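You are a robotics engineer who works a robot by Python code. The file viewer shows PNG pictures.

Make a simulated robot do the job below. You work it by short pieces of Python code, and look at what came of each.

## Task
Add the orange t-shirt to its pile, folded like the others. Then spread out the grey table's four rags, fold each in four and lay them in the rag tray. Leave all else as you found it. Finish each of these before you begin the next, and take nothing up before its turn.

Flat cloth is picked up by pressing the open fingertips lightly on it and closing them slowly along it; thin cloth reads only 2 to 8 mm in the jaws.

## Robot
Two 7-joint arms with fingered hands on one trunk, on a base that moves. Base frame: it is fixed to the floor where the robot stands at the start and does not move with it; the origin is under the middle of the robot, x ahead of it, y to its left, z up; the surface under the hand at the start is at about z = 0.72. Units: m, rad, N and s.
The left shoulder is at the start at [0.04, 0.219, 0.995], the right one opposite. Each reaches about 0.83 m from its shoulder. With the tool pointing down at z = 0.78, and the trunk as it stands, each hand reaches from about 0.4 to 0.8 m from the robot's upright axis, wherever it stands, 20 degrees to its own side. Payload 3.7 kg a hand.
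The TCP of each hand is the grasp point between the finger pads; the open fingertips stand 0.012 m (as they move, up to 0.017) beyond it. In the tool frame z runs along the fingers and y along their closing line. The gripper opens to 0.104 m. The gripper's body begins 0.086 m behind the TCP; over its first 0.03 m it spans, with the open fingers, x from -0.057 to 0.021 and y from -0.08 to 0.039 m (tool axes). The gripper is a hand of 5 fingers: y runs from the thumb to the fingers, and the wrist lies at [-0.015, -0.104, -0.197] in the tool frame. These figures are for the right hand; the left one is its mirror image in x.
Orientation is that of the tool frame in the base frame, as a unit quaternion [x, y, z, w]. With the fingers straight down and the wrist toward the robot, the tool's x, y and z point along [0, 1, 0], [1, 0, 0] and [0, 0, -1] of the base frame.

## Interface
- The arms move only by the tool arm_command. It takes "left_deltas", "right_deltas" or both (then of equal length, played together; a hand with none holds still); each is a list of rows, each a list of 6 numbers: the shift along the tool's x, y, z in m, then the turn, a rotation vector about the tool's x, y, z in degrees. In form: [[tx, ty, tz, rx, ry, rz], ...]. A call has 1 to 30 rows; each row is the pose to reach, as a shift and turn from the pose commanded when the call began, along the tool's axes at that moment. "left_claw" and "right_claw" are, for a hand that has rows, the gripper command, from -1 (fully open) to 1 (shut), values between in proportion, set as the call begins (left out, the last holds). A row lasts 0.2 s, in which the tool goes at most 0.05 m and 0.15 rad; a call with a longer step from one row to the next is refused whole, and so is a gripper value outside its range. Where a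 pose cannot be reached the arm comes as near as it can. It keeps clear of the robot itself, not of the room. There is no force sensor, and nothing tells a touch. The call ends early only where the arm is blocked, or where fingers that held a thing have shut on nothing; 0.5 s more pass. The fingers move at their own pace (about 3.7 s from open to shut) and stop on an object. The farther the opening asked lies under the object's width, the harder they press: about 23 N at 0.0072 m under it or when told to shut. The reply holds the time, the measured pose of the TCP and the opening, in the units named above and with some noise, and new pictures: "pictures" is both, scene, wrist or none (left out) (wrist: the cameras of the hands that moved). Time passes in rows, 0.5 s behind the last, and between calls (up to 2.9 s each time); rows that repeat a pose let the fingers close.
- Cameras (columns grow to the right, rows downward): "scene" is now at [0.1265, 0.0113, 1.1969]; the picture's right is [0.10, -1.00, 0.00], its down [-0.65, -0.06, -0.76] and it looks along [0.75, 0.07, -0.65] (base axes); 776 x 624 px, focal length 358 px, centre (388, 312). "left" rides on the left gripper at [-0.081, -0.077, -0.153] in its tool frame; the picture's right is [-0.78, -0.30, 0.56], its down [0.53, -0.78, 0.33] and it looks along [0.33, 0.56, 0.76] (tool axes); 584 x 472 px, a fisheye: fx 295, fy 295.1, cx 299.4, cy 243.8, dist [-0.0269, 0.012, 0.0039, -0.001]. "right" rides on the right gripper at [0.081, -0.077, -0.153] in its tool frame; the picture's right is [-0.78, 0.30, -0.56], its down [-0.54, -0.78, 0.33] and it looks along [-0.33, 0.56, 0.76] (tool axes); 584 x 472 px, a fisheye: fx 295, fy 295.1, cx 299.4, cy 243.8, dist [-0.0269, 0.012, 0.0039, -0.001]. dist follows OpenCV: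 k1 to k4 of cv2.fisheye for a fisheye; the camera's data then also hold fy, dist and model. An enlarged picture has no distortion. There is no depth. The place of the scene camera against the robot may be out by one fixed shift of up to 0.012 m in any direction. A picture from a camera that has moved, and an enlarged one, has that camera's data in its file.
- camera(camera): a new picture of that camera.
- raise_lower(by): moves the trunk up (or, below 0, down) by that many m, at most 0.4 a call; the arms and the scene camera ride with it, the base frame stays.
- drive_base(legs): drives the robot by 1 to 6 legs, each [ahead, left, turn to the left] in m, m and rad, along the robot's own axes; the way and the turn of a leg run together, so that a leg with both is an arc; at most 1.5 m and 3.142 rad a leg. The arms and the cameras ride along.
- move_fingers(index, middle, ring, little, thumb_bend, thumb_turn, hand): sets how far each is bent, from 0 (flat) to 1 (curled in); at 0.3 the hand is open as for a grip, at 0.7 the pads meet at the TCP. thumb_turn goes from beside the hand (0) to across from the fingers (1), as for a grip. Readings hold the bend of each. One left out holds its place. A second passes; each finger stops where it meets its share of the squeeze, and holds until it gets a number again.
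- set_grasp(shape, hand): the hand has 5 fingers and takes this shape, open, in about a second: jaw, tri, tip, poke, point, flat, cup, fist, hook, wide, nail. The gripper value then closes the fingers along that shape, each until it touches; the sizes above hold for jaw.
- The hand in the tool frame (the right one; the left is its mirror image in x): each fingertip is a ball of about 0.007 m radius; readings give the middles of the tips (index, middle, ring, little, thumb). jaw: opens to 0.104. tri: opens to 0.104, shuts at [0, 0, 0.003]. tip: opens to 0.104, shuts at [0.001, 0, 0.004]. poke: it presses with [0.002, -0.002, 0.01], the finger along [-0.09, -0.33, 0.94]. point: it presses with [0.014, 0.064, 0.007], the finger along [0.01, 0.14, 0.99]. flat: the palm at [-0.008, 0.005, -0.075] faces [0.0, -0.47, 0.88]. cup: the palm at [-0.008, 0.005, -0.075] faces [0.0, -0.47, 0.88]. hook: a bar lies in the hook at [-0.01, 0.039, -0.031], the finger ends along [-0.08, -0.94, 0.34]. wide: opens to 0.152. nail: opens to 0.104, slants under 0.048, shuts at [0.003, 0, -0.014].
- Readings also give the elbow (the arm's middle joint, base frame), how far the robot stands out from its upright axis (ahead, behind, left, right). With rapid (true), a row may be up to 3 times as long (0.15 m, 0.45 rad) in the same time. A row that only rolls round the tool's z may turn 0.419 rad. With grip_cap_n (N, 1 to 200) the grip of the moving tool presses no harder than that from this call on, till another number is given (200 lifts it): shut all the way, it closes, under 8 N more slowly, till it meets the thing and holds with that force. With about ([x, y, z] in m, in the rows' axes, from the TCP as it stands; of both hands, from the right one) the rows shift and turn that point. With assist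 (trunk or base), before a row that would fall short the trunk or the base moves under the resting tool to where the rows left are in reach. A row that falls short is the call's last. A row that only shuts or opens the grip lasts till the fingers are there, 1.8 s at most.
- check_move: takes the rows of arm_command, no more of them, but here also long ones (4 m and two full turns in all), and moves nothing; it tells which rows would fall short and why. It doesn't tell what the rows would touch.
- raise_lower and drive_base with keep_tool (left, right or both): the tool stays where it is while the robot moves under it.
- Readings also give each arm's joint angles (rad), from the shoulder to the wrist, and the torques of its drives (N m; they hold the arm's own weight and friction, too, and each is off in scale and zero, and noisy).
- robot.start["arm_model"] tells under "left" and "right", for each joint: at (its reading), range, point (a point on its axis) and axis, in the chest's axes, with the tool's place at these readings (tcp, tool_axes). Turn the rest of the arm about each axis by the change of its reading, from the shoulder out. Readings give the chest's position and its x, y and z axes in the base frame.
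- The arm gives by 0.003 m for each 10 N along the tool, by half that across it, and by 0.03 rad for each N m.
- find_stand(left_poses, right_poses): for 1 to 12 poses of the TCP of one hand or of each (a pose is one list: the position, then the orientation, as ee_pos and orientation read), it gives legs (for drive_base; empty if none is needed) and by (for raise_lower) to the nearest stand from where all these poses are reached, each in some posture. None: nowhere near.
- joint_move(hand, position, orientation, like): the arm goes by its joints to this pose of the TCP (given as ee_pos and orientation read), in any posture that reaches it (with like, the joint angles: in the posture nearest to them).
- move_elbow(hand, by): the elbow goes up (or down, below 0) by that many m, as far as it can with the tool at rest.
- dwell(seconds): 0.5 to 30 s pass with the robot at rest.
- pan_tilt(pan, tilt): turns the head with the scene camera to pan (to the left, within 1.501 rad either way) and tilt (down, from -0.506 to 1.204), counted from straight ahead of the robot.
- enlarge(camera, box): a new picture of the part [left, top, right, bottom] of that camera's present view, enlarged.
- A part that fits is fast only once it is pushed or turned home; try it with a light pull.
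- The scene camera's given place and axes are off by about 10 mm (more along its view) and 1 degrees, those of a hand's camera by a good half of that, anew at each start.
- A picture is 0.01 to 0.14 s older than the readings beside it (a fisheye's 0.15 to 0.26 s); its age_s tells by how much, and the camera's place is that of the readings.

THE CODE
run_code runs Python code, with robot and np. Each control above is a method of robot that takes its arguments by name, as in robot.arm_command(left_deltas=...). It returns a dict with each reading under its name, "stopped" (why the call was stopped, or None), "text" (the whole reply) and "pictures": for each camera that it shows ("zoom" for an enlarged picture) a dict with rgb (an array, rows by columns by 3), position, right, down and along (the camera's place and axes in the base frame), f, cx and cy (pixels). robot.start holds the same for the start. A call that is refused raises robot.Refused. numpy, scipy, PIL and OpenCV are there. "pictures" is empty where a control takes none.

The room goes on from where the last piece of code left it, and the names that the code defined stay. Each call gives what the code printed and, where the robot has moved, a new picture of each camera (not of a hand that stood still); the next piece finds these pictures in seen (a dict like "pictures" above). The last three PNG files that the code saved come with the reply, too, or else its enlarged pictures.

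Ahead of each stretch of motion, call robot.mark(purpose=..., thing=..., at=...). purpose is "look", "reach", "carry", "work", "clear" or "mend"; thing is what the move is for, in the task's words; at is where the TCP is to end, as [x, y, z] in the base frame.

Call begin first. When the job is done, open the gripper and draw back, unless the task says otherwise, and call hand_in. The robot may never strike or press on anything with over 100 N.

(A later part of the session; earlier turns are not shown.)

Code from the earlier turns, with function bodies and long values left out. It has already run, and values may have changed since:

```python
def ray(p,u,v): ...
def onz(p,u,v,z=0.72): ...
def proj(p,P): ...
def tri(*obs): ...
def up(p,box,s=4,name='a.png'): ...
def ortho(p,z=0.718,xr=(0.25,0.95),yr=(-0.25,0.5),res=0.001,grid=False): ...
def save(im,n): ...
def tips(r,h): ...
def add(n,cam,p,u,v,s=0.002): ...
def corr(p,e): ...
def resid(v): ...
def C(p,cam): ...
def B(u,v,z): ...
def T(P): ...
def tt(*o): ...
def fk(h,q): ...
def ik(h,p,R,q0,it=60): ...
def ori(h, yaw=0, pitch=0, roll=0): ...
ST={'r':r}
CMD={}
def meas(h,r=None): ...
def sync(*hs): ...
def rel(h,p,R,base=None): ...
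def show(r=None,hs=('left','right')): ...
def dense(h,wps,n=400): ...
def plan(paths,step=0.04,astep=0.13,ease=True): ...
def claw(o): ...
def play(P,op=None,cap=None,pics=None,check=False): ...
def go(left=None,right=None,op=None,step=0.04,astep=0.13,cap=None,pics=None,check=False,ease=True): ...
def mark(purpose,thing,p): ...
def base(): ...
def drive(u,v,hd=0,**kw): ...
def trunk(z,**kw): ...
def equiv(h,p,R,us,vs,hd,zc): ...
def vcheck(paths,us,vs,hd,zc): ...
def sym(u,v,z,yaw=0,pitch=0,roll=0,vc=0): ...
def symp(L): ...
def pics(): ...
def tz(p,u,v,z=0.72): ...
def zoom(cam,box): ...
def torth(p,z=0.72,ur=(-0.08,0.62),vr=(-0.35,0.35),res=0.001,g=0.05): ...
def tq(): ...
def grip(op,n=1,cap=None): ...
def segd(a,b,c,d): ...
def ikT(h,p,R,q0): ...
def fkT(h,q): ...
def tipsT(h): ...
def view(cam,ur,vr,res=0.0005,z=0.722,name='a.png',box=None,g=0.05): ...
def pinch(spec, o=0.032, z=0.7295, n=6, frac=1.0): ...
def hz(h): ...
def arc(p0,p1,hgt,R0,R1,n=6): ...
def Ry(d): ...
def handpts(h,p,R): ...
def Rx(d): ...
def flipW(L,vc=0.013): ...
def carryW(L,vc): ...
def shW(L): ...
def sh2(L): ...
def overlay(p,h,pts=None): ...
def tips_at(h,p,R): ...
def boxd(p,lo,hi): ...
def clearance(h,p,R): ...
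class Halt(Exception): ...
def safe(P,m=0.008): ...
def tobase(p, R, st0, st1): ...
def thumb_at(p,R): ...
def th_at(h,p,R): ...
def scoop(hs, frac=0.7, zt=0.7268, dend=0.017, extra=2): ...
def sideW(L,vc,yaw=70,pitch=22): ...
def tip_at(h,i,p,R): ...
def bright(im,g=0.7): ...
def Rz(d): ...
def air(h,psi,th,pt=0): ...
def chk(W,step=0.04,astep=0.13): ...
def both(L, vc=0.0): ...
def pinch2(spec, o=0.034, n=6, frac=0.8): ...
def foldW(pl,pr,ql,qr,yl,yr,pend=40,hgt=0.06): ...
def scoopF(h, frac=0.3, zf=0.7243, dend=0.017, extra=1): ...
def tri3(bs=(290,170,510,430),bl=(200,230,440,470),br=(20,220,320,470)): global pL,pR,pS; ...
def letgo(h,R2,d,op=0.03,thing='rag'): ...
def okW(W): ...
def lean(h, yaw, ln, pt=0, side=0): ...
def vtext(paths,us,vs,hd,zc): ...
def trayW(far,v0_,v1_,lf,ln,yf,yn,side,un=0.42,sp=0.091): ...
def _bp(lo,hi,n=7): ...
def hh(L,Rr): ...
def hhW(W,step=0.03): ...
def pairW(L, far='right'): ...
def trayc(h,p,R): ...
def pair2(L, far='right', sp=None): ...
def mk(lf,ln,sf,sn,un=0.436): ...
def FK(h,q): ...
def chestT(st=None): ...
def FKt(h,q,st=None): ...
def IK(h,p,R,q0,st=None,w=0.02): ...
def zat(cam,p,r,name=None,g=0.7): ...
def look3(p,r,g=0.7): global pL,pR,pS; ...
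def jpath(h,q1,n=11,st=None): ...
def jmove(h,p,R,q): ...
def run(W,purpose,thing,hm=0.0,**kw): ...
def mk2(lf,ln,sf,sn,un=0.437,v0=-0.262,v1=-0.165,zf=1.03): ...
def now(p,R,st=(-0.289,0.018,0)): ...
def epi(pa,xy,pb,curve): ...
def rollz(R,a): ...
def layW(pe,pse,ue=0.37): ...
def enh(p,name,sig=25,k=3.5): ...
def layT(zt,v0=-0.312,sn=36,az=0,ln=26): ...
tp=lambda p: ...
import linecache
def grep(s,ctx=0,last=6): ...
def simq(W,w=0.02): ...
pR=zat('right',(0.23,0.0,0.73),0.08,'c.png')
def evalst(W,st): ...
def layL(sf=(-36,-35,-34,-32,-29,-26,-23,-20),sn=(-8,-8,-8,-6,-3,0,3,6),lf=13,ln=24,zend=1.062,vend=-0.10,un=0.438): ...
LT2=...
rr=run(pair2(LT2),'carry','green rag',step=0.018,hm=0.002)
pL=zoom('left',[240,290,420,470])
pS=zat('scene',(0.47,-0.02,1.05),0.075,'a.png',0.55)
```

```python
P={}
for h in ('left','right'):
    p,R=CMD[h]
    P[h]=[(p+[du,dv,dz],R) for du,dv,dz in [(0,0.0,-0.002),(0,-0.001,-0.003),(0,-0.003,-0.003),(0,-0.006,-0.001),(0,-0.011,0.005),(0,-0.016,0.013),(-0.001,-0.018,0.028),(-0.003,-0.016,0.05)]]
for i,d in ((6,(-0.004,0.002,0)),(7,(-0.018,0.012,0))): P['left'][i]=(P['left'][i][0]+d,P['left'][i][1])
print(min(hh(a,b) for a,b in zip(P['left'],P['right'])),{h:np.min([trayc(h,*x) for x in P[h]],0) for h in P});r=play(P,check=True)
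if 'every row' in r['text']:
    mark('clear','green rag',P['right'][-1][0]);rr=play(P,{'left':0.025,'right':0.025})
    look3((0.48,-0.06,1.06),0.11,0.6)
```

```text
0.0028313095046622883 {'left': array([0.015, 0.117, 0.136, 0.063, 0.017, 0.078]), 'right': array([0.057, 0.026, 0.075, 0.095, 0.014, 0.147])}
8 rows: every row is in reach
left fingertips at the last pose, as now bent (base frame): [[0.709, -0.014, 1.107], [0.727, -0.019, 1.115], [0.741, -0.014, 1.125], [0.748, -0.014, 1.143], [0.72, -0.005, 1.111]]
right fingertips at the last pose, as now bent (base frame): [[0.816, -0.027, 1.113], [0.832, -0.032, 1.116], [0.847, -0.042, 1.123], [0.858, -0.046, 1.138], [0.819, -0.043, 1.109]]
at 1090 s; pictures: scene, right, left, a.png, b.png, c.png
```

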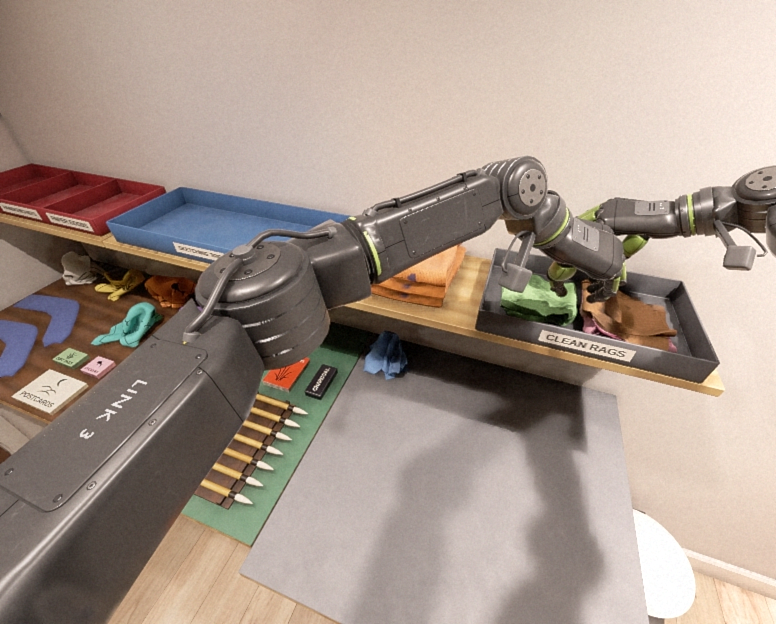

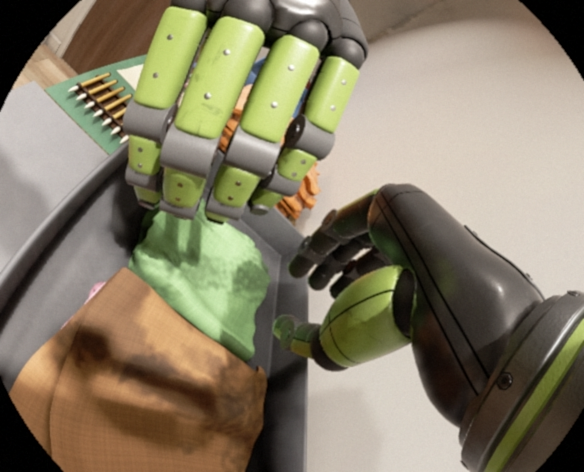

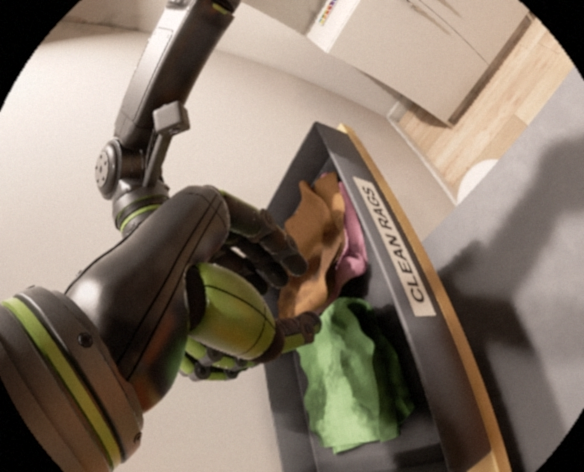

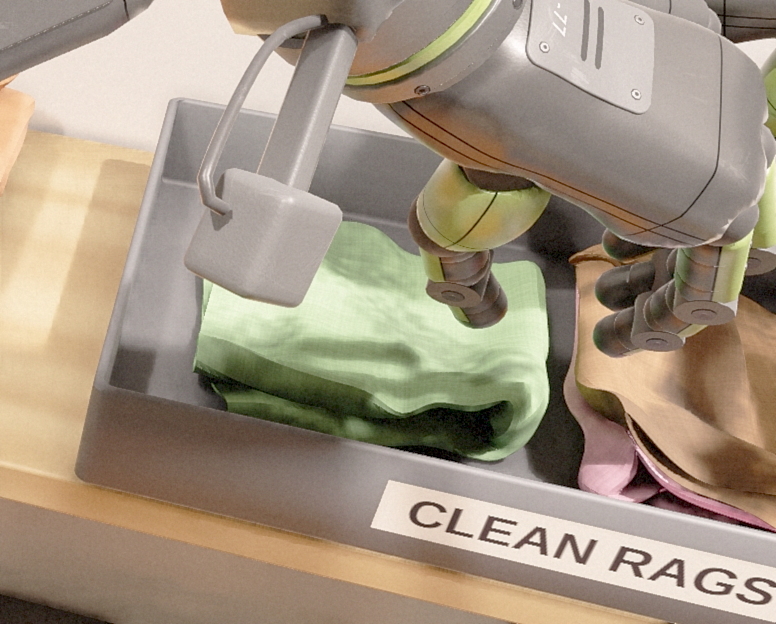

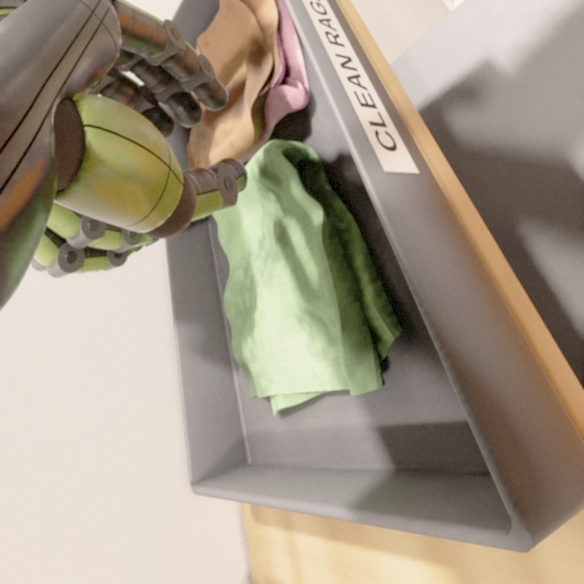

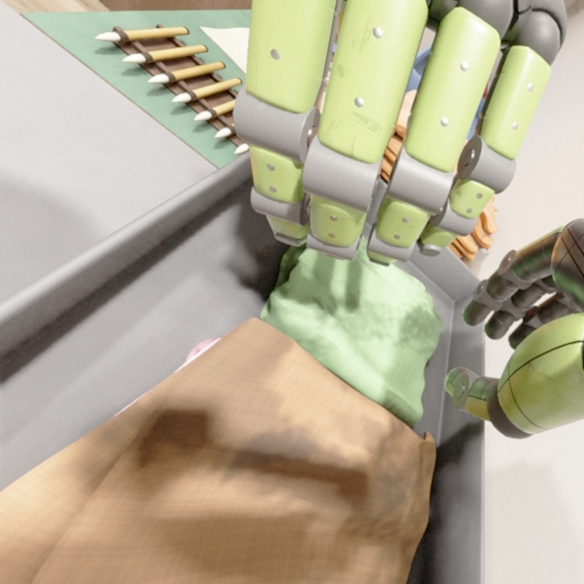

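```python
print('fold near top',tt((pS,520,375),(pL,275,142)),'fold far',tt((pS,540,265),(pR,418,425)))
LT=[(0.432,-0.088,1.108,14,25.5,-19,6,0),(0.441,-0.076,1.085,14,25,-16,4,0),(0.443,-0.076,1.056,14,25,-14,3,0)]
W=pair2(LT,sp=0.09)
W['right']=[(p+[0,0,-0.001],R) for p,R in W['right']]
print(hhW(W));chk(W)
P=plan(W,0.02,0.12);print({h:np.min([trayc(h,*x) for x in P[h]],0) for h in P})
for h in W:
    p,R=W[h][-1];print(h,np.round(p+np.array(ST['r'][h+'_fingertips'])@R.T,4))
```

```text
fold near top (array([ 0.4087, -0.0922,  1.0915]), array([0.0033, 0.0033])) fold far (array([ 0.5537, -0.1193,  1.0453]), array([0.0016, 0.0016]))
[0.003 0.006 0.006]
2 True every row is in reach | left 
{'right': array([0.067, 0.02 , 0.1  , 0.072, 0.012, 0.125]), 'left': array([0.02 , 0.112, 0.162, 0.049, 0.015, 0.081])}
right [[ 0.5277 -0.0555  1.0566]
 [ 0.5453 -0.0568  1.0603]
 [ 0.5612 -0.0576  1.0667]
 [ 0.5724 -0.0598  1.0836]
 [ 0.5344 -0.0953  1.0486]]
left [[ 0.4387 -0.0966  1.0503]
 [ 0.4549 -0.095   1.0584]
 [ 0.4671 -0.0962  1.0673]
 [ 0.4767 -0.0965  1.0866]
 [ 0.4443 -0.0555  1.0517]]
at 1090 s; pictures: scene
```

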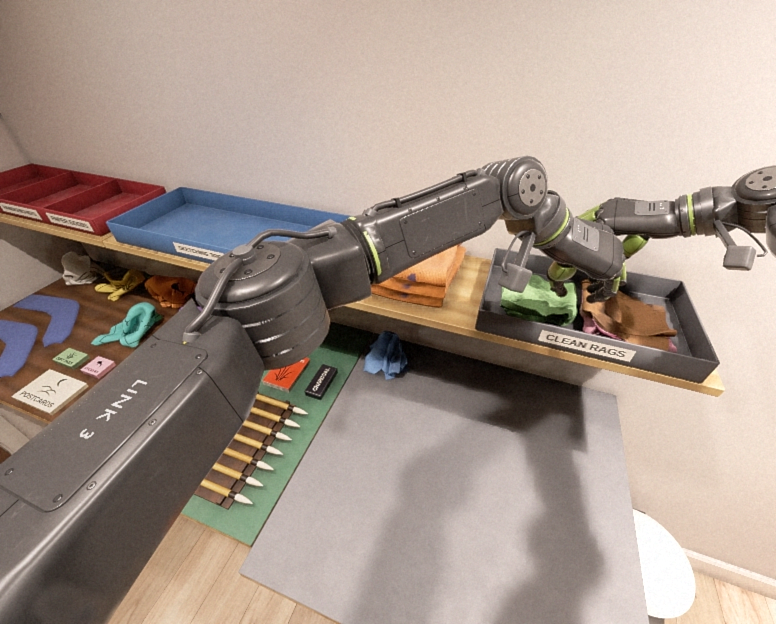

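```python
W['right']=[(p+[0,0,0.003],R) for p,R in W['right']]
rr=run(W,'work','green rag',step=0.015,hm=0.002)
print({h:np.round((meas(h)[0]-CMD[h][0])*1000,1) for h in W})
look3((0.48,-0.06,1.06),0.11,0.6)
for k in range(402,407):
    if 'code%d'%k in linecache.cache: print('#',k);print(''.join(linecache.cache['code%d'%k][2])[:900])
```

```text
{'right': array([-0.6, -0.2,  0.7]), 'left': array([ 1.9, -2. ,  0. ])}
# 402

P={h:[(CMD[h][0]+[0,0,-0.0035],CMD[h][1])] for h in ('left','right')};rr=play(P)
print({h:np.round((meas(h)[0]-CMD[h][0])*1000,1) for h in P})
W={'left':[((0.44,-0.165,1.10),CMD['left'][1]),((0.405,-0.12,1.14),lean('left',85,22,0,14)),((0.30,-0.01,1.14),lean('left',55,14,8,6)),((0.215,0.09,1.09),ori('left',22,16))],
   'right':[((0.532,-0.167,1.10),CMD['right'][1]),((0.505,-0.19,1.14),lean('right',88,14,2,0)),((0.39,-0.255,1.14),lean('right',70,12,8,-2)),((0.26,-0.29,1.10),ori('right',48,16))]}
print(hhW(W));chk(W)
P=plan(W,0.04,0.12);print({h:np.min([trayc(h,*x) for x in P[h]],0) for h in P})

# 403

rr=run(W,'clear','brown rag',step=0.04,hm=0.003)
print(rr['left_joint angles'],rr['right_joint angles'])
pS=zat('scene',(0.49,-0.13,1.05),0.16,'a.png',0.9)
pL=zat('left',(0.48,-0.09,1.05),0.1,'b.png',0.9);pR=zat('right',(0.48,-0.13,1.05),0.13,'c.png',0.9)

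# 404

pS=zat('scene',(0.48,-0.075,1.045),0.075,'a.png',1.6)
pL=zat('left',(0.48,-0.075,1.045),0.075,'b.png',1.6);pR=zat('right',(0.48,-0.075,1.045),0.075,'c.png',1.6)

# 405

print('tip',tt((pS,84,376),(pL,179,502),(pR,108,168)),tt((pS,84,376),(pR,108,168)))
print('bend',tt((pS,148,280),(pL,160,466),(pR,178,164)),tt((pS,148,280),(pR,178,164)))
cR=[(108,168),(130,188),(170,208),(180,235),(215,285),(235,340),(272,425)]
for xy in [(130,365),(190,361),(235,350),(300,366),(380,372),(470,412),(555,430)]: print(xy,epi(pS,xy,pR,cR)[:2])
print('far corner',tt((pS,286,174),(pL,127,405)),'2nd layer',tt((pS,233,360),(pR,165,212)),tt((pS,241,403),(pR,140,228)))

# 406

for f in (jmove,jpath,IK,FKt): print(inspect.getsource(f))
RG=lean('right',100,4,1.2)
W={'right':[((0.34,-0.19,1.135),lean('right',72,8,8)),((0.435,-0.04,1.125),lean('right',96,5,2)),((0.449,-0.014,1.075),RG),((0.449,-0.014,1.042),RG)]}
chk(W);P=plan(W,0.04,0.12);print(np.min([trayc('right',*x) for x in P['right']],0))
at 1092 s; pictures: scene, right, left, a.png, b.png, c.png
```

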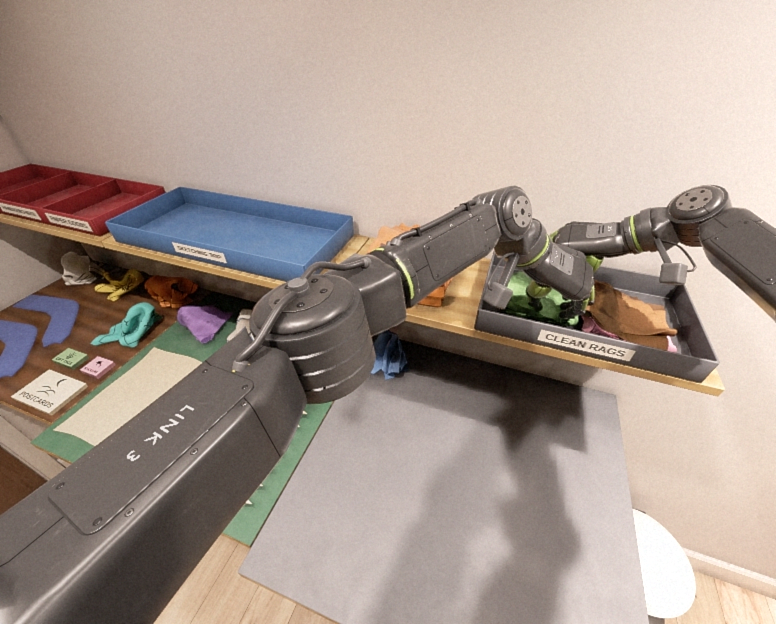

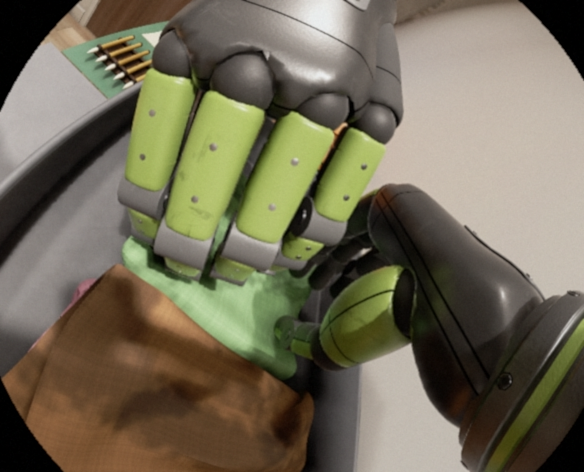

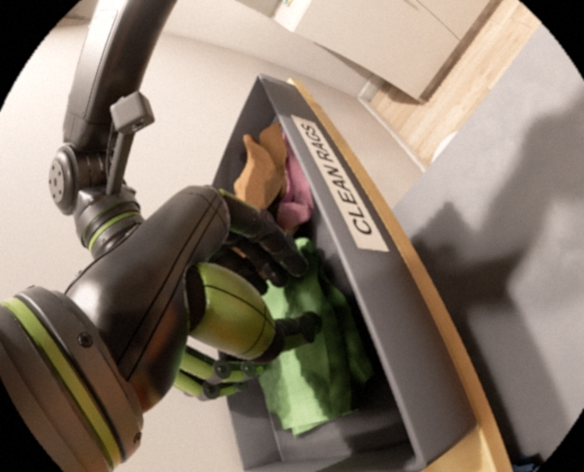

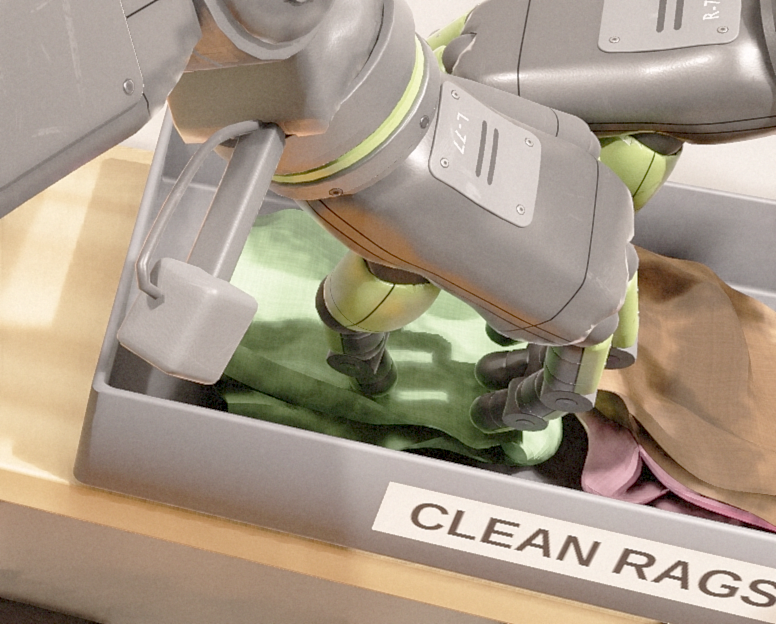

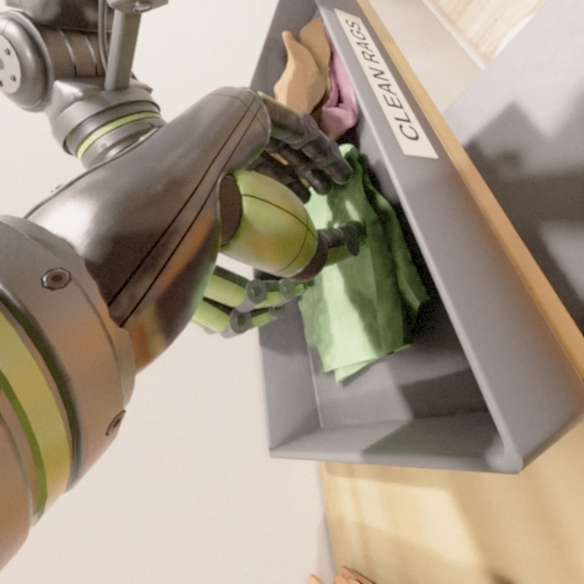

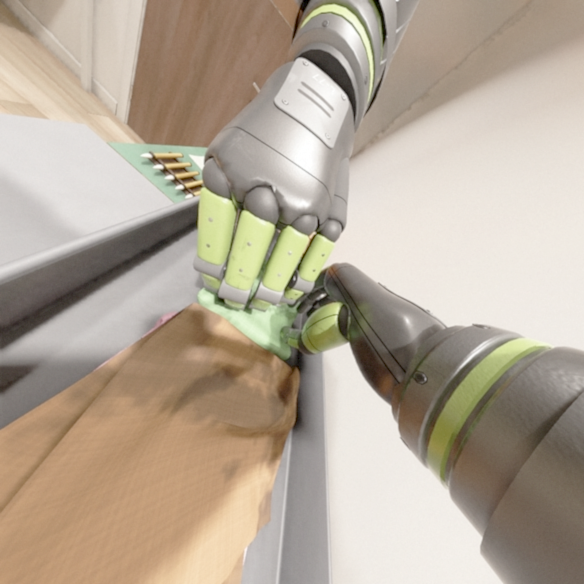

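```python
W={'left':[((0.44,-0.074,1.09),CMD['left'][1]),((0.41,-0.035,1.135),lean('left',84,23,0,2)),((0.30,0.08,1.135),lean('left',48,14,8,0)),((0.21,0.19,1.07),ori('left',8,16))],
   'right':[((0.533,-0.077,1.092),CMD['right'][1]),((0.51,-0.095,1.14),lean('right',88,14,2,-12)),((0.39,-0.135,1.14),lean('right',68,12,8,-8)),((0.25,-0.13,1.08),ori('right',40,16))]}
print(hhW(W));chk(W)
P=plan(W,0.04,0.12);print({h:np.min([trayc(h,*x) for x in P[h]],0) for h in P})
o=simq(W)
for h in o: print(h);print(np.round(o[h][::3],2));print(np.round(o[h][-1],2))
```

```text
[0.007 0.01  0.013 0.018 0.02  0.038 0.073 0.1   0.117 0.135 0.156 0.179
 0.203 0.204 0.199]
13 True every row is in reach | left 
{'left': array([0.033, 0.114, 0.166, 0.055, 0.036, 0.057]), 'right': array([0.052, 0.023, 0.119, 0.079, 0.034, 0.126])}
left
[[ 1.56 -0.33 -1.39  0.46  1.9  -0.98 -1.33  1.23  0.  ]
 [ 1.67 -0.05 -1.43  0.93  1.85 -0.97 -0.94  1.27  0.  ]
 [ 1.7   0.29 -1.53  1.47  1.65 -0.77 -0.35  1.27  0.  ]
 [ 1.72  0.55 -1.55  1.84  1.34 -0.73  0.22  1.27  0.  ]
 [ 1.68  0.73 -1.52  2.11  1.04 -0.88  0.7   1.26  0.  ]
 [ 1.59  0.87 -1.52  2.3   0.81 -1.07  1.06  1.24  0.  ]]
[ 1.53  0.92 -1.53  2.37  0.72 -1.16  1.21  1.23  0.  ]
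right
[[ 1.52  0.61 -1.38  0.7   2.22 -1.15 -1.42  1.22  0.  ]
 [ 1.63  0.75 -1.4   0.91  2.2  -1.17 -1.24  1.25  0.  ]
 [ 1.63  1.02 -1.43  1.37  2.13 -0.96 -0.94  1.24  0.  ]
 [ 1.66  1.26 -1.48  1.75  1.98 -0.79 -0.59  1.24  0.  ]
 [ 1.69  1.4  -1.52  2.08  1.63 -0.73 -0.05  1.24  0.  ]
 [ 1.66  1.5  -1.55  2.38  1.21 -0.79  0.53  1.23  0.  ]]
[ 1.62  1.52 -1.57  2.51  1.   -0.86  0.8   1.23  0.  ]
at 1092 s; pictures: scene
```

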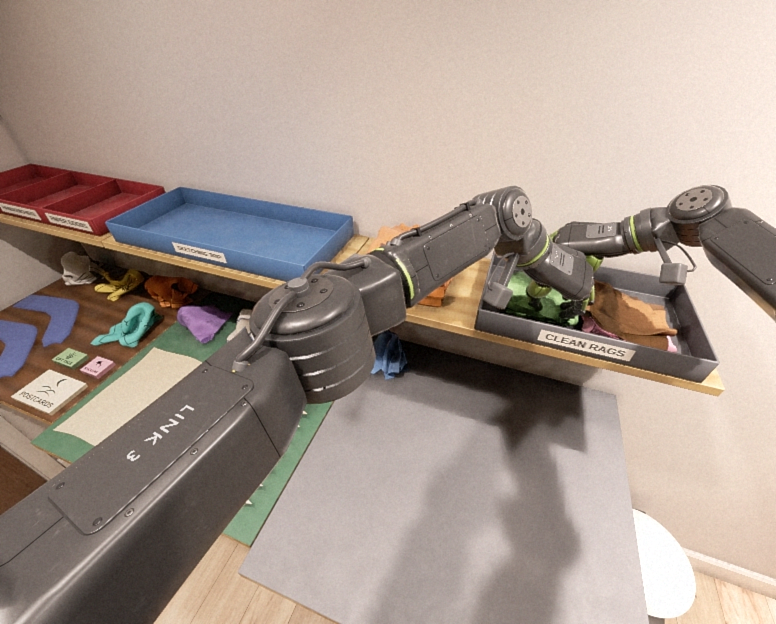

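```python
W['right'][-1]=((0.275,-0.11,1.08),ori('right',40,16))
rr=run(W,'clear','green rag',step=0.04,hm=0.002)
print(rr['left_joint angles'],rr['right_joint angles'])
pS=zat('scene',(0.49,-0.09,1.05),0.16,'a.png',0.9)
pL=zat('left',(0.48,-0.07,1.05),0.12,'b.png',0.9);pR=zat('right',(0.48,-0.07,1.05),0.12,'c.png',0.9)
```

```text
[1.744, 0.895, -1.759, 2.363, 0.714, -1.079, 1.326] [1.667, 1.41, -1.621, 2.423, 0.983, -0.859, 0.829]
at 1096 s; pictures: scene, right, left, a.png, b.png, c.png
```

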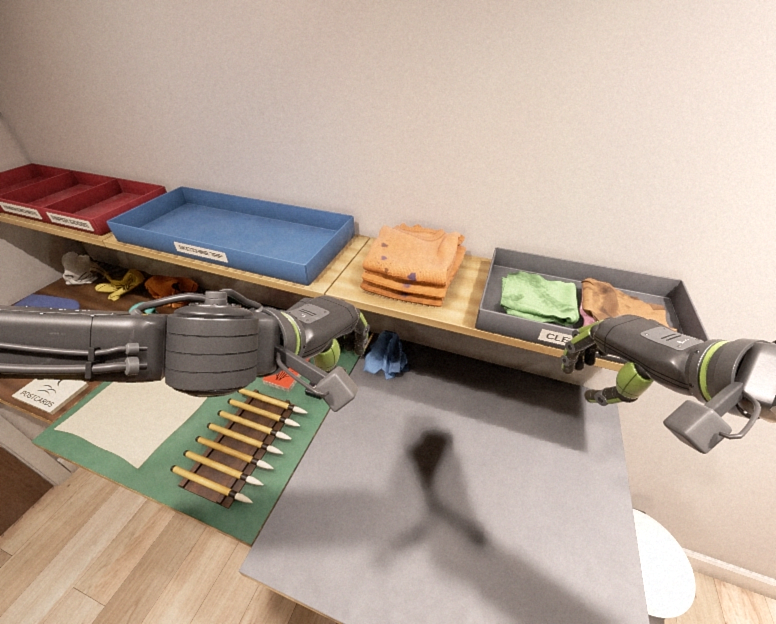

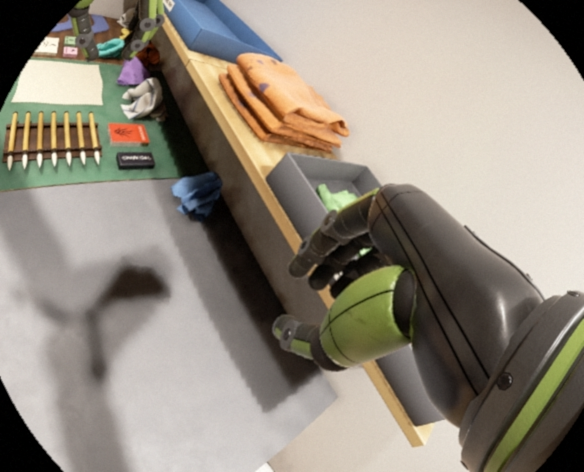

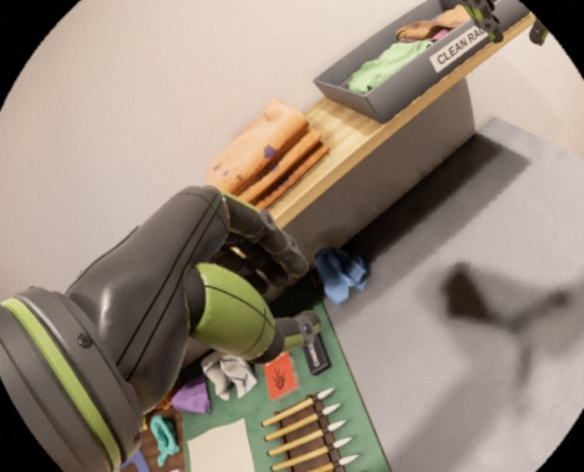

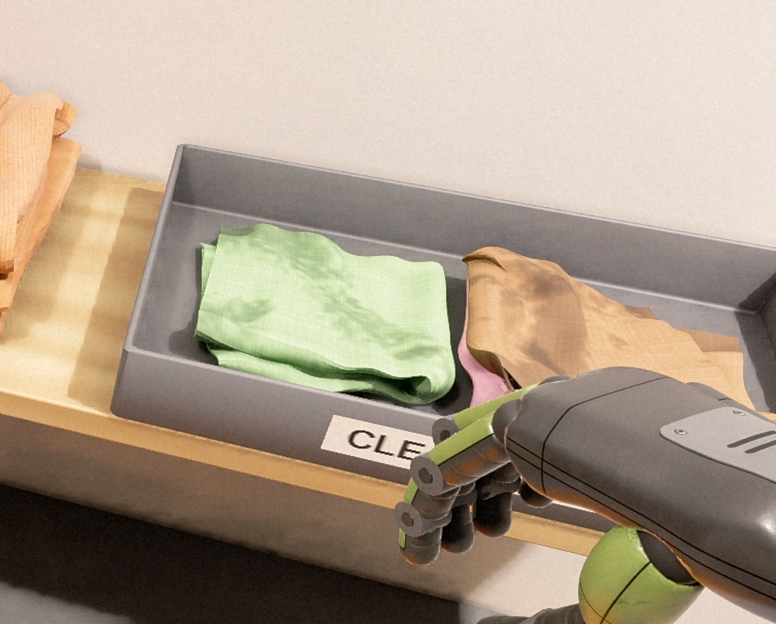

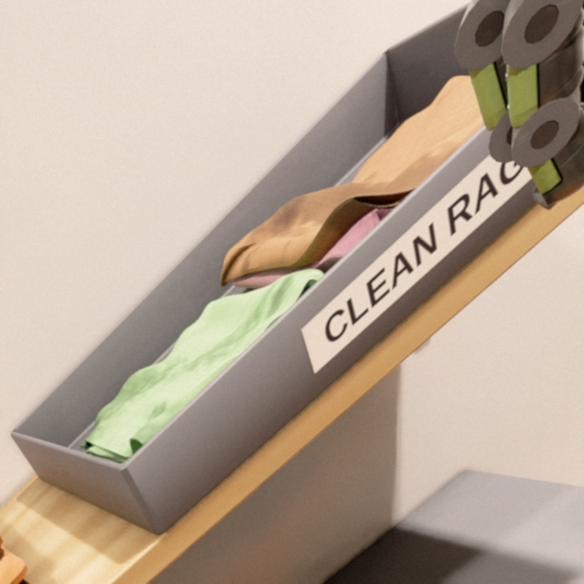

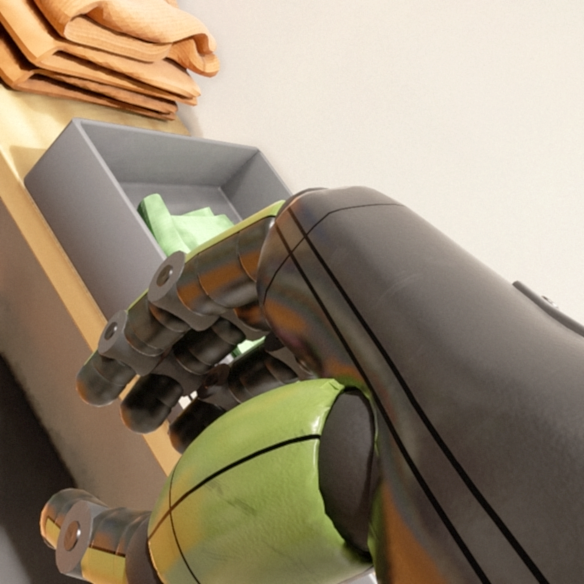

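```python
look3((0.515,0.245,0.735),0.075,0.55)
A1=(pS,pL,pR)
```

```text
at 1096 s; pictures: a.png, b.png, c.png
```

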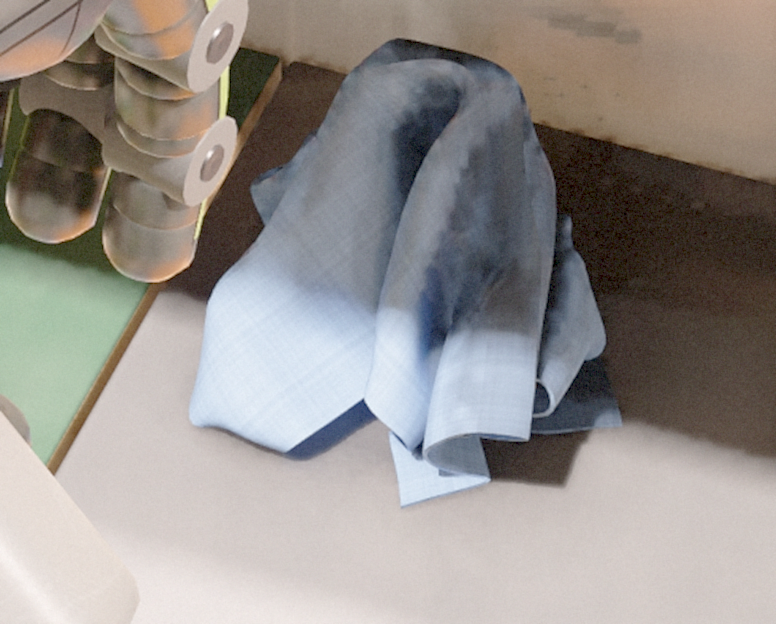

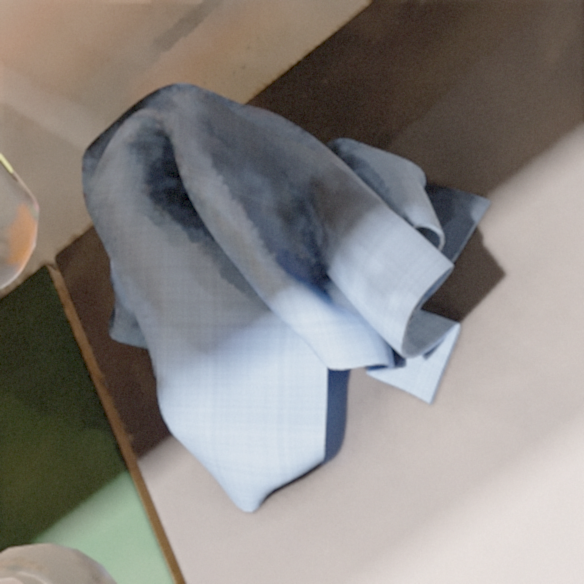

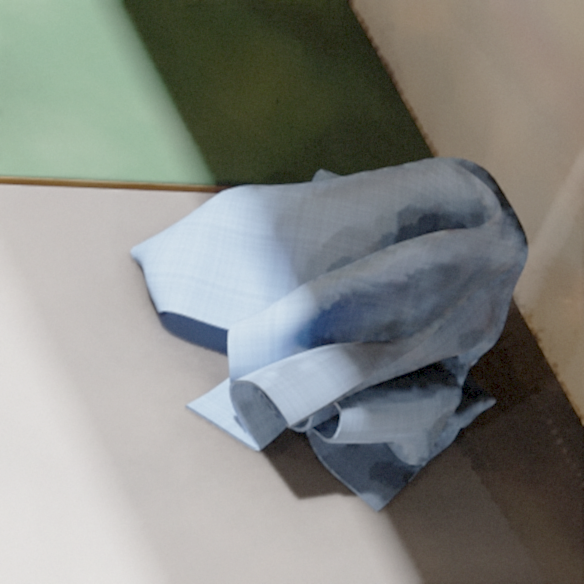

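```python
for n,o in dict(a=((401,506),(431,402),(187,406)),a2=((490,481),(459,323),(260,451)),b=((621,425),(489,200),(378,511)),lobe=((193,422),(250,510),(132,252)),lobe2=((285,452),(325,459),(159,312)),notch=((364,399),(329,369),(229,330)),curlL=((424,455),(402,355),(232,385)),curlR=((527,438),(453,266),(288,428)),small=((545,415),(440,248),(330,442)),aL=((389,434),(368,372),(228,378))).items():
    print(n,tt((pS,*o[0]),(pL,*o[1]),(pR,*o[2])))
print('c',tz(pR,494,402,0.722),'top',tt((pS,440,62),(pL,150,110),(pR,495,200)))
print('table edge',tz(pS,160,285,0.719),tz(pS,52,470,0.719))
grep("'brown rag'",0,60)
```

```text
a (array([0.4703, 0.2284, 0.7089]), array([0.0028, 0.0026, 0.0003]))
a2 (array([0.4881, 0.2091, 0.708 ]), array([0.0026, 0.0023, 0.0004]))
b (array([0.5203, 0.1816, 0.7068]), array([0.0026, 0.002 , 0.0007]))
lobe (array([0.4787, 0.2936, 0.7078]), array([0.003 , 0.003 , 0.0003]))
lobe2 (array([0.4739, 0.264 , 0.7126]), array([0.0029, 0.0031, 0.0005]))
notch (array([0.4871, 0.2459, 0.7268]), array([0.0035, 0.0022, 0.0015]))
curlL (array([0.4792, 0.2256, 0.7227]), array([0.0026, 0.0026, 0.0005]))
curlR (array([0.4803, 0.1967, 0.7389]), array([0.0031, 0.0022, 0.0009]))
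small (array([0.5019, 0.199 , 0.7245]), array([0.003 , 0.0028, 0.0006]))
aL (array([0.4919, 0.2403, 0.7087]), array([0.0036, 0.0017, 0.0022]))
c [0.5761 0.2129 0.722 ] top (array([0.5541, 0.2444, 0.7938]), array([0.0035, 0.0042, 0.0007]))
table edge [0.5168 0.3173 0.719 ] [0.4446 0.3178 0.719 ]
code318: mark('reach','brown rag',(0.46,-0.2,0.732))
code319: run(W,'reach','brown rag',op={'right':0.034},step=0.04);show(hs=('right',))
code320: run({'right':[((0.463,-0.187,0.762),ori('right',9,9)),((0.469,-0.19,0.743),Rg)]},'reach','brown rag',step=0.02)
code320:     run({'right':[((0.435,-0.175,0.765),ori('right',10,10)),((0.36,-0.15,0.805),ori('right',12,12))]},'carry','brown rag',step=0.03);show(hs=('right',))
code321: run(W,'work','brown rag',op={'left':0.03},step=0.035,astep=0.12)
code329: rr=run(W,'reach','brown rag',op={'left':0.034},step=0.03)
code331: rr=run(W1,'work','brown rag',step=0.025)
code332: mark('reach','brown rag',P['right'][-1][0])
code336: rr=run(W,'reach','brown rag',astep=0.11)
code340: rr=run(W,'reach','brown rag',op={'right':0.027},step=0.025,astep=0.11)
code344: rr=run(W,'work','brown rag',step=0.03,astep=0.12)
code347: rr=run(W,'work','brown rag',step=0.015,astep=0.1)
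code349: rr=run(W,'work','brown rag',step=0.03,astep=0.12,hm=0.025)
code350:     mark('clear','brown rag',P['right'][-1][0]);rr=play(P,{'left':0.03,'right':0.03})
code352: rr=run(W,'reach','brown rag',op={'left':0.042,'right':0.042},step=0.03,hm=0.015)
code353: mark('reach','brown rag',(gr[0],gr[1],0.7318))
code355: mark('mend','brown rag',P['right'][-1][0]);rr=play(P)
code356: mark('mend','brown rag',(gr[0],gr[1],0.7305));rr=play(P,{'left':0.046,'right':0.046})
code359: mark('work','brown rag',P['right'][-1][0]);rr=play(P)
code362: mark('mend','brown rag',P['right'][-1][0]);rr=play(P,{'right':0.046})
code364: rr=run(W,'work','brown rag',step=0.022,hm=0.004)
code367: rr=run(W,'work','brown rag',step=0.02,hm=0.004)
code369: rr=run(W,'work','brown rag',step=0.008,hm=0.004)
code370:     mark('clear','brown rag',P['right'][-1][0]);rr=play(P,{'left':0.03,'right':0.03})
code373: rr=run(W,'mend','brown rag',op={'left':0.042,'right':0.042},step=0.015,hm=0.01)
code374: mark('mend','brown rag',(gr[0],gr[1],0.7305))
code375: rr=run(W,'mend','brown rag',step=0.028,hm=0.004)
code378: rr=run(W,'mend','brown rag',step=0.022,hm=0.004)
code379:     mark('clear','brown rag',P['right'][-1][0]);rr=play(P,{'left':0.034,'right':0.034})
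code382: rr=run(W,'reach','brown rag',op={'left':0.046,'right':0.046},hm=0.006)
code383: mark('reach','brown rag',P['right'][-1][0]);rr=play(P)
code386: rr=run(W,'carry','brown rag',step=0.035,hm=0.005)
code387: mark('carry','brown rag',(0.24,-0.09,1.2))
code393: rr=run(pair2(LT[:3]),'carry','brown rag',step=0.03,hm=0.004)
code395: rr=run(W,'carry','brown rag',step=0.012,hm=0.004)
code396: rr=run(W,'carry','brown rag',step=0.02,hm=0.004)
code398:     mark('clear','brown rag',P['right'][-1][0]);rr=play(P,{'left':0.026,'right':0.026})
code401: rr=run(W,'work','brown rag',step=0.015,hm=0.003)
code403: rr=run(W,'clear','brown rag',step=0.04,hm=0.003)
at 1096 s; pictures: none, as the robot has not moved
```

```python
mark('reach','blue rag',(0.46,0.25,0.735))
rr=drive(-0.19,0.018,0)
rr=trunk(1.105)
for h in ('left','right'): print(CMD[h][0],rr[h+'_joint angles'],T(np.array(rr[h+'_elbow'])))
look3((0.5,0.245,0.735),0.075,0.55)
A2=(pS,pL,pR)
```

```text
base [-0.189  0.019  0.17 ] None
trunk [0.1255, 0.1655, 1.1044] None
[0.251  0.1115 0.9454] [1.749, 0.895, -1.759, 2.361, 0.721, -1.077, 1.325] [0.0599 0.4747 1.1389]
[ 0.2307 -0.1939  0.9561] [1.663, 1.407, -1.616, 2.419, 0.984, -0.859, 0.827] [-0.0774 -0.5086  1.1111]
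at 1099 s; pictures: scene, right, left, a.png, b.png, c.png
```

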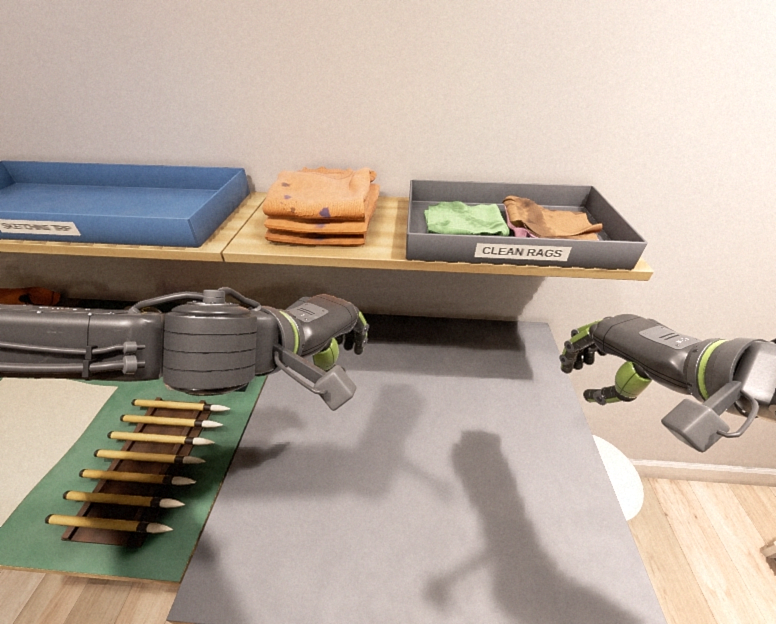

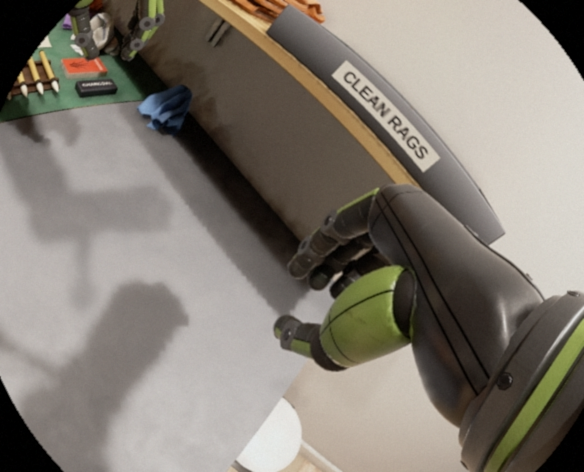

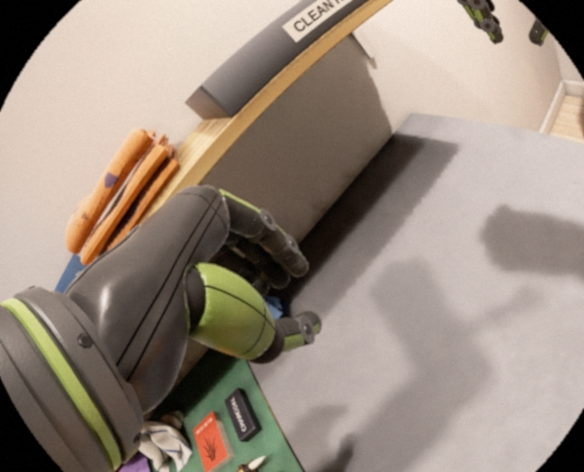

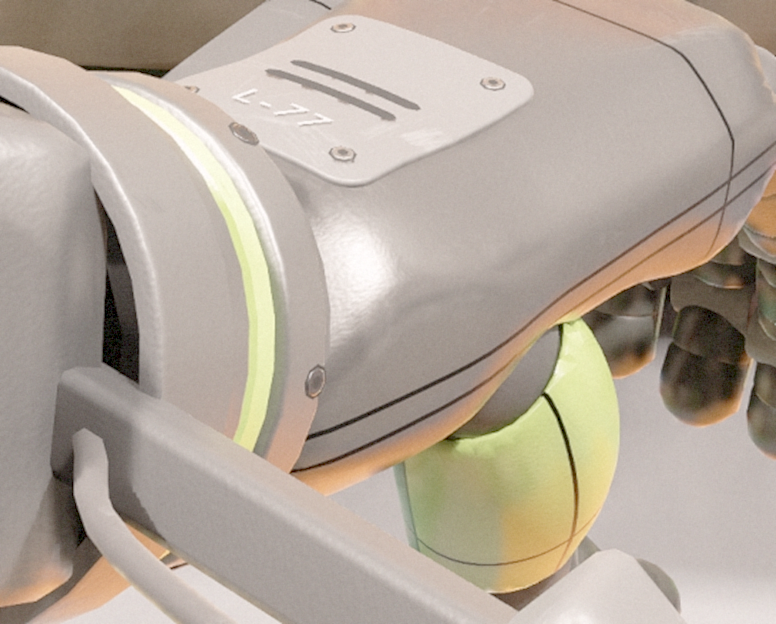

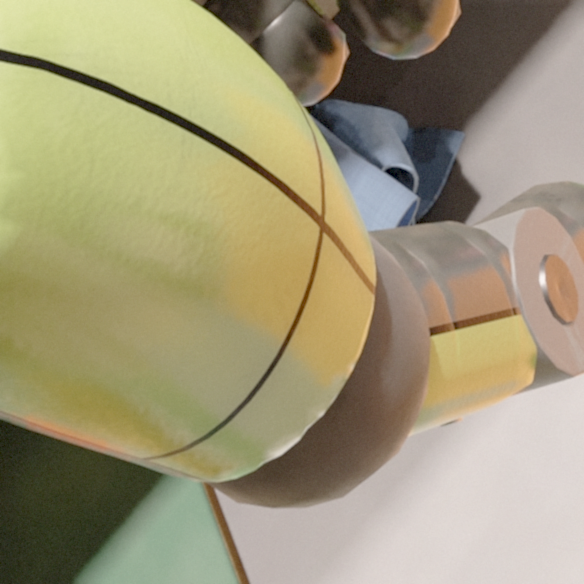

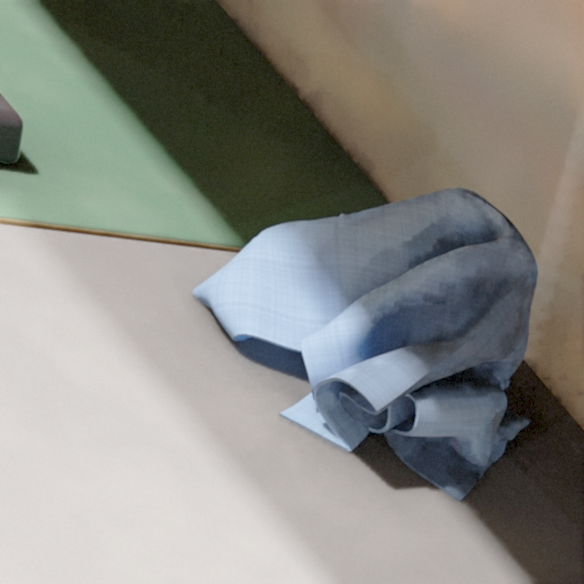

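```python
W={'left':[((0.275,0.18,0.87),ori('left',18,16)),((0.345,0.245,0.8),ori('left',14,16)),((0.415,0.272,0.772),ori('left',12,14))]}
chk(W)
rr=run(W,'reach','blue rag',op={'left':0.036},step=0.04)
print(rr['left_joint angles'],T(np.array(rr['left_elbow'])))
look3((0.485,0.245,0.735),0.065,0.6)
A3=(pS,pL,pR)
```

```text
8 True every row is in reach | left 
[1.45, 0.883, -1.95, 1.567, 0.503, -0.469, 1.265] [0.0622 0.4726 1.0721]
at 1102 s; pictures: scene, left, a.png, b.png, c.png
```

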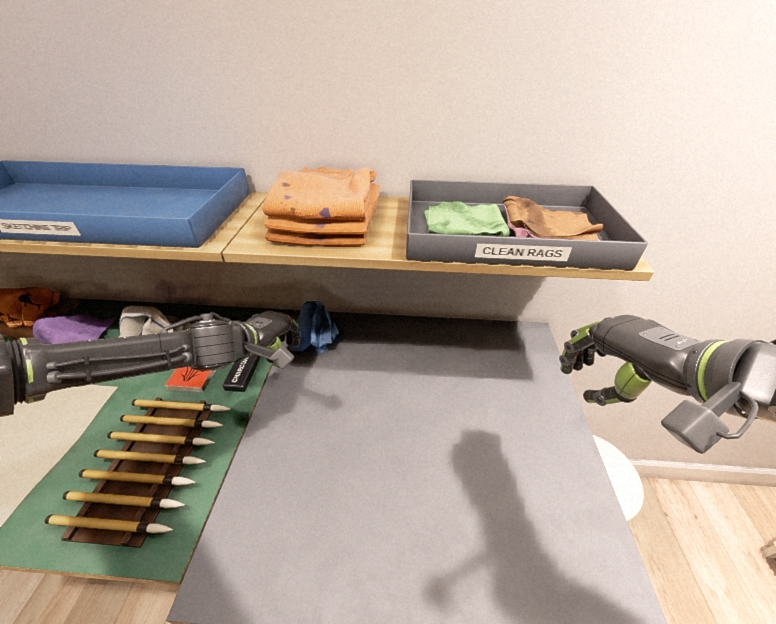

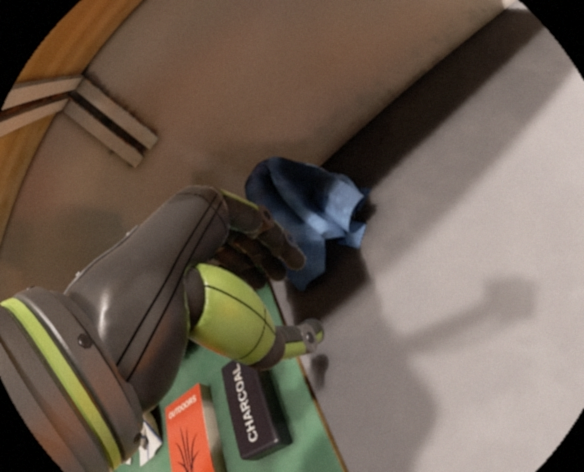

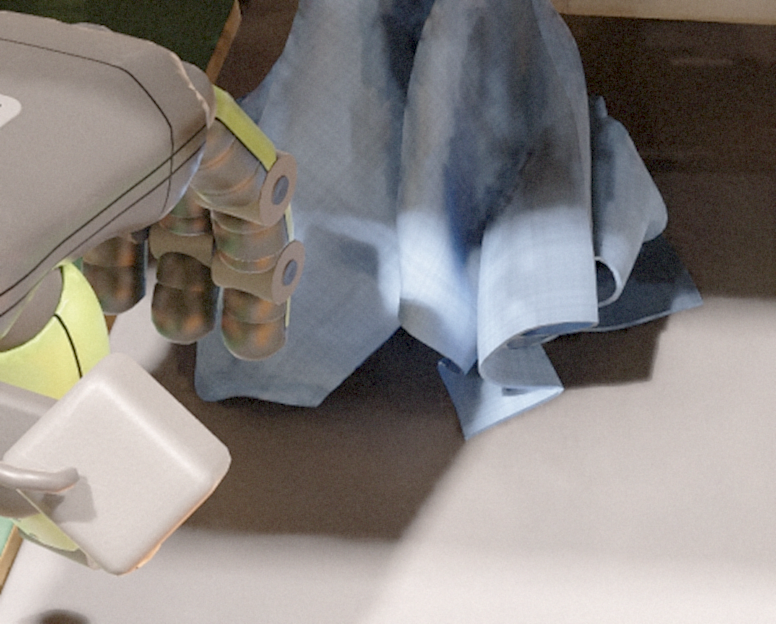

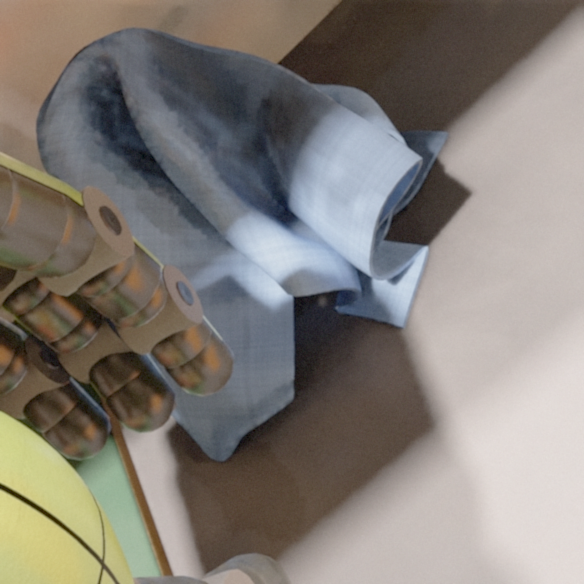

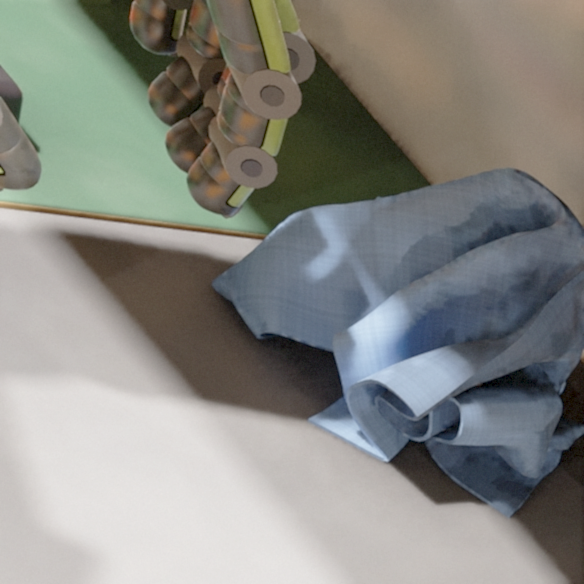

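```python
for n,o in dict(a=((465,438),(403,328),(308,419)),a2=((562,392),(431,246),(387,462)),b=((702,303),(448,132),(512,517)),lobe=((203,398),(221,461),(212,285)),lobe2=((316,406),(294,395),(257,336)),notch=((400,326),(292,296),(334,345)),curlR=((597,322),(423,158),(417,417))).items():
    print(n,tt((pS,*o[0]),(pL,*o[1]),(pR,*o[2])),np.round(tz(pL,*o[1],0.721),4))
print('charcoal',tz(C(seen['left'],'left'),293,446,0.72),tz(C(seen['left'],'left'),268,368,0.72))
```

```text
a (array([0.467 , 0.2268, 0.7142]), array([0.0007, 0.0008, 0.0001])) [0.4595 0.2264 0.721 ]
a2 (array([0.4832, 0.2067, 0.7144]), array([0.0008, 0.0007, 0.0002])) [0.4756 0.2066 0.721 ]
b (array([0.516 , 0.1793, 0.7136]), array([0.0006, 0.0005, 0.0002])) [0.5067 0.1804 0.721 ]
lobe (array([0.476 , 0.2918, 0.7126]), array([0.001 , 0.0011, 0.0002])) [0.4663 0.2886 0.721 ]
lobe2 (array([0.4714, 0.2621, 0.7175]), array([0.0006, 0.0007, 0.0001])) [0.4671 0.2608 0.721 ]
notch (array([0.4848, 0.2438, 0.7319]), array([0.0005, 0.0007, 0.0012])) [0.4986 0.2457 0.721 ]
curlR (array([0.476 , 0.1943, 0.7459]), array([0.0007, 0.0004, 0.0003])) [0.5055 0.1906 0.721 ]
charcoal [0.3478 0.3494 0.72  ] [0.4219 0.3487 0.72  ]
at 1102 s; pictures: none, as the robot has not moved
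```

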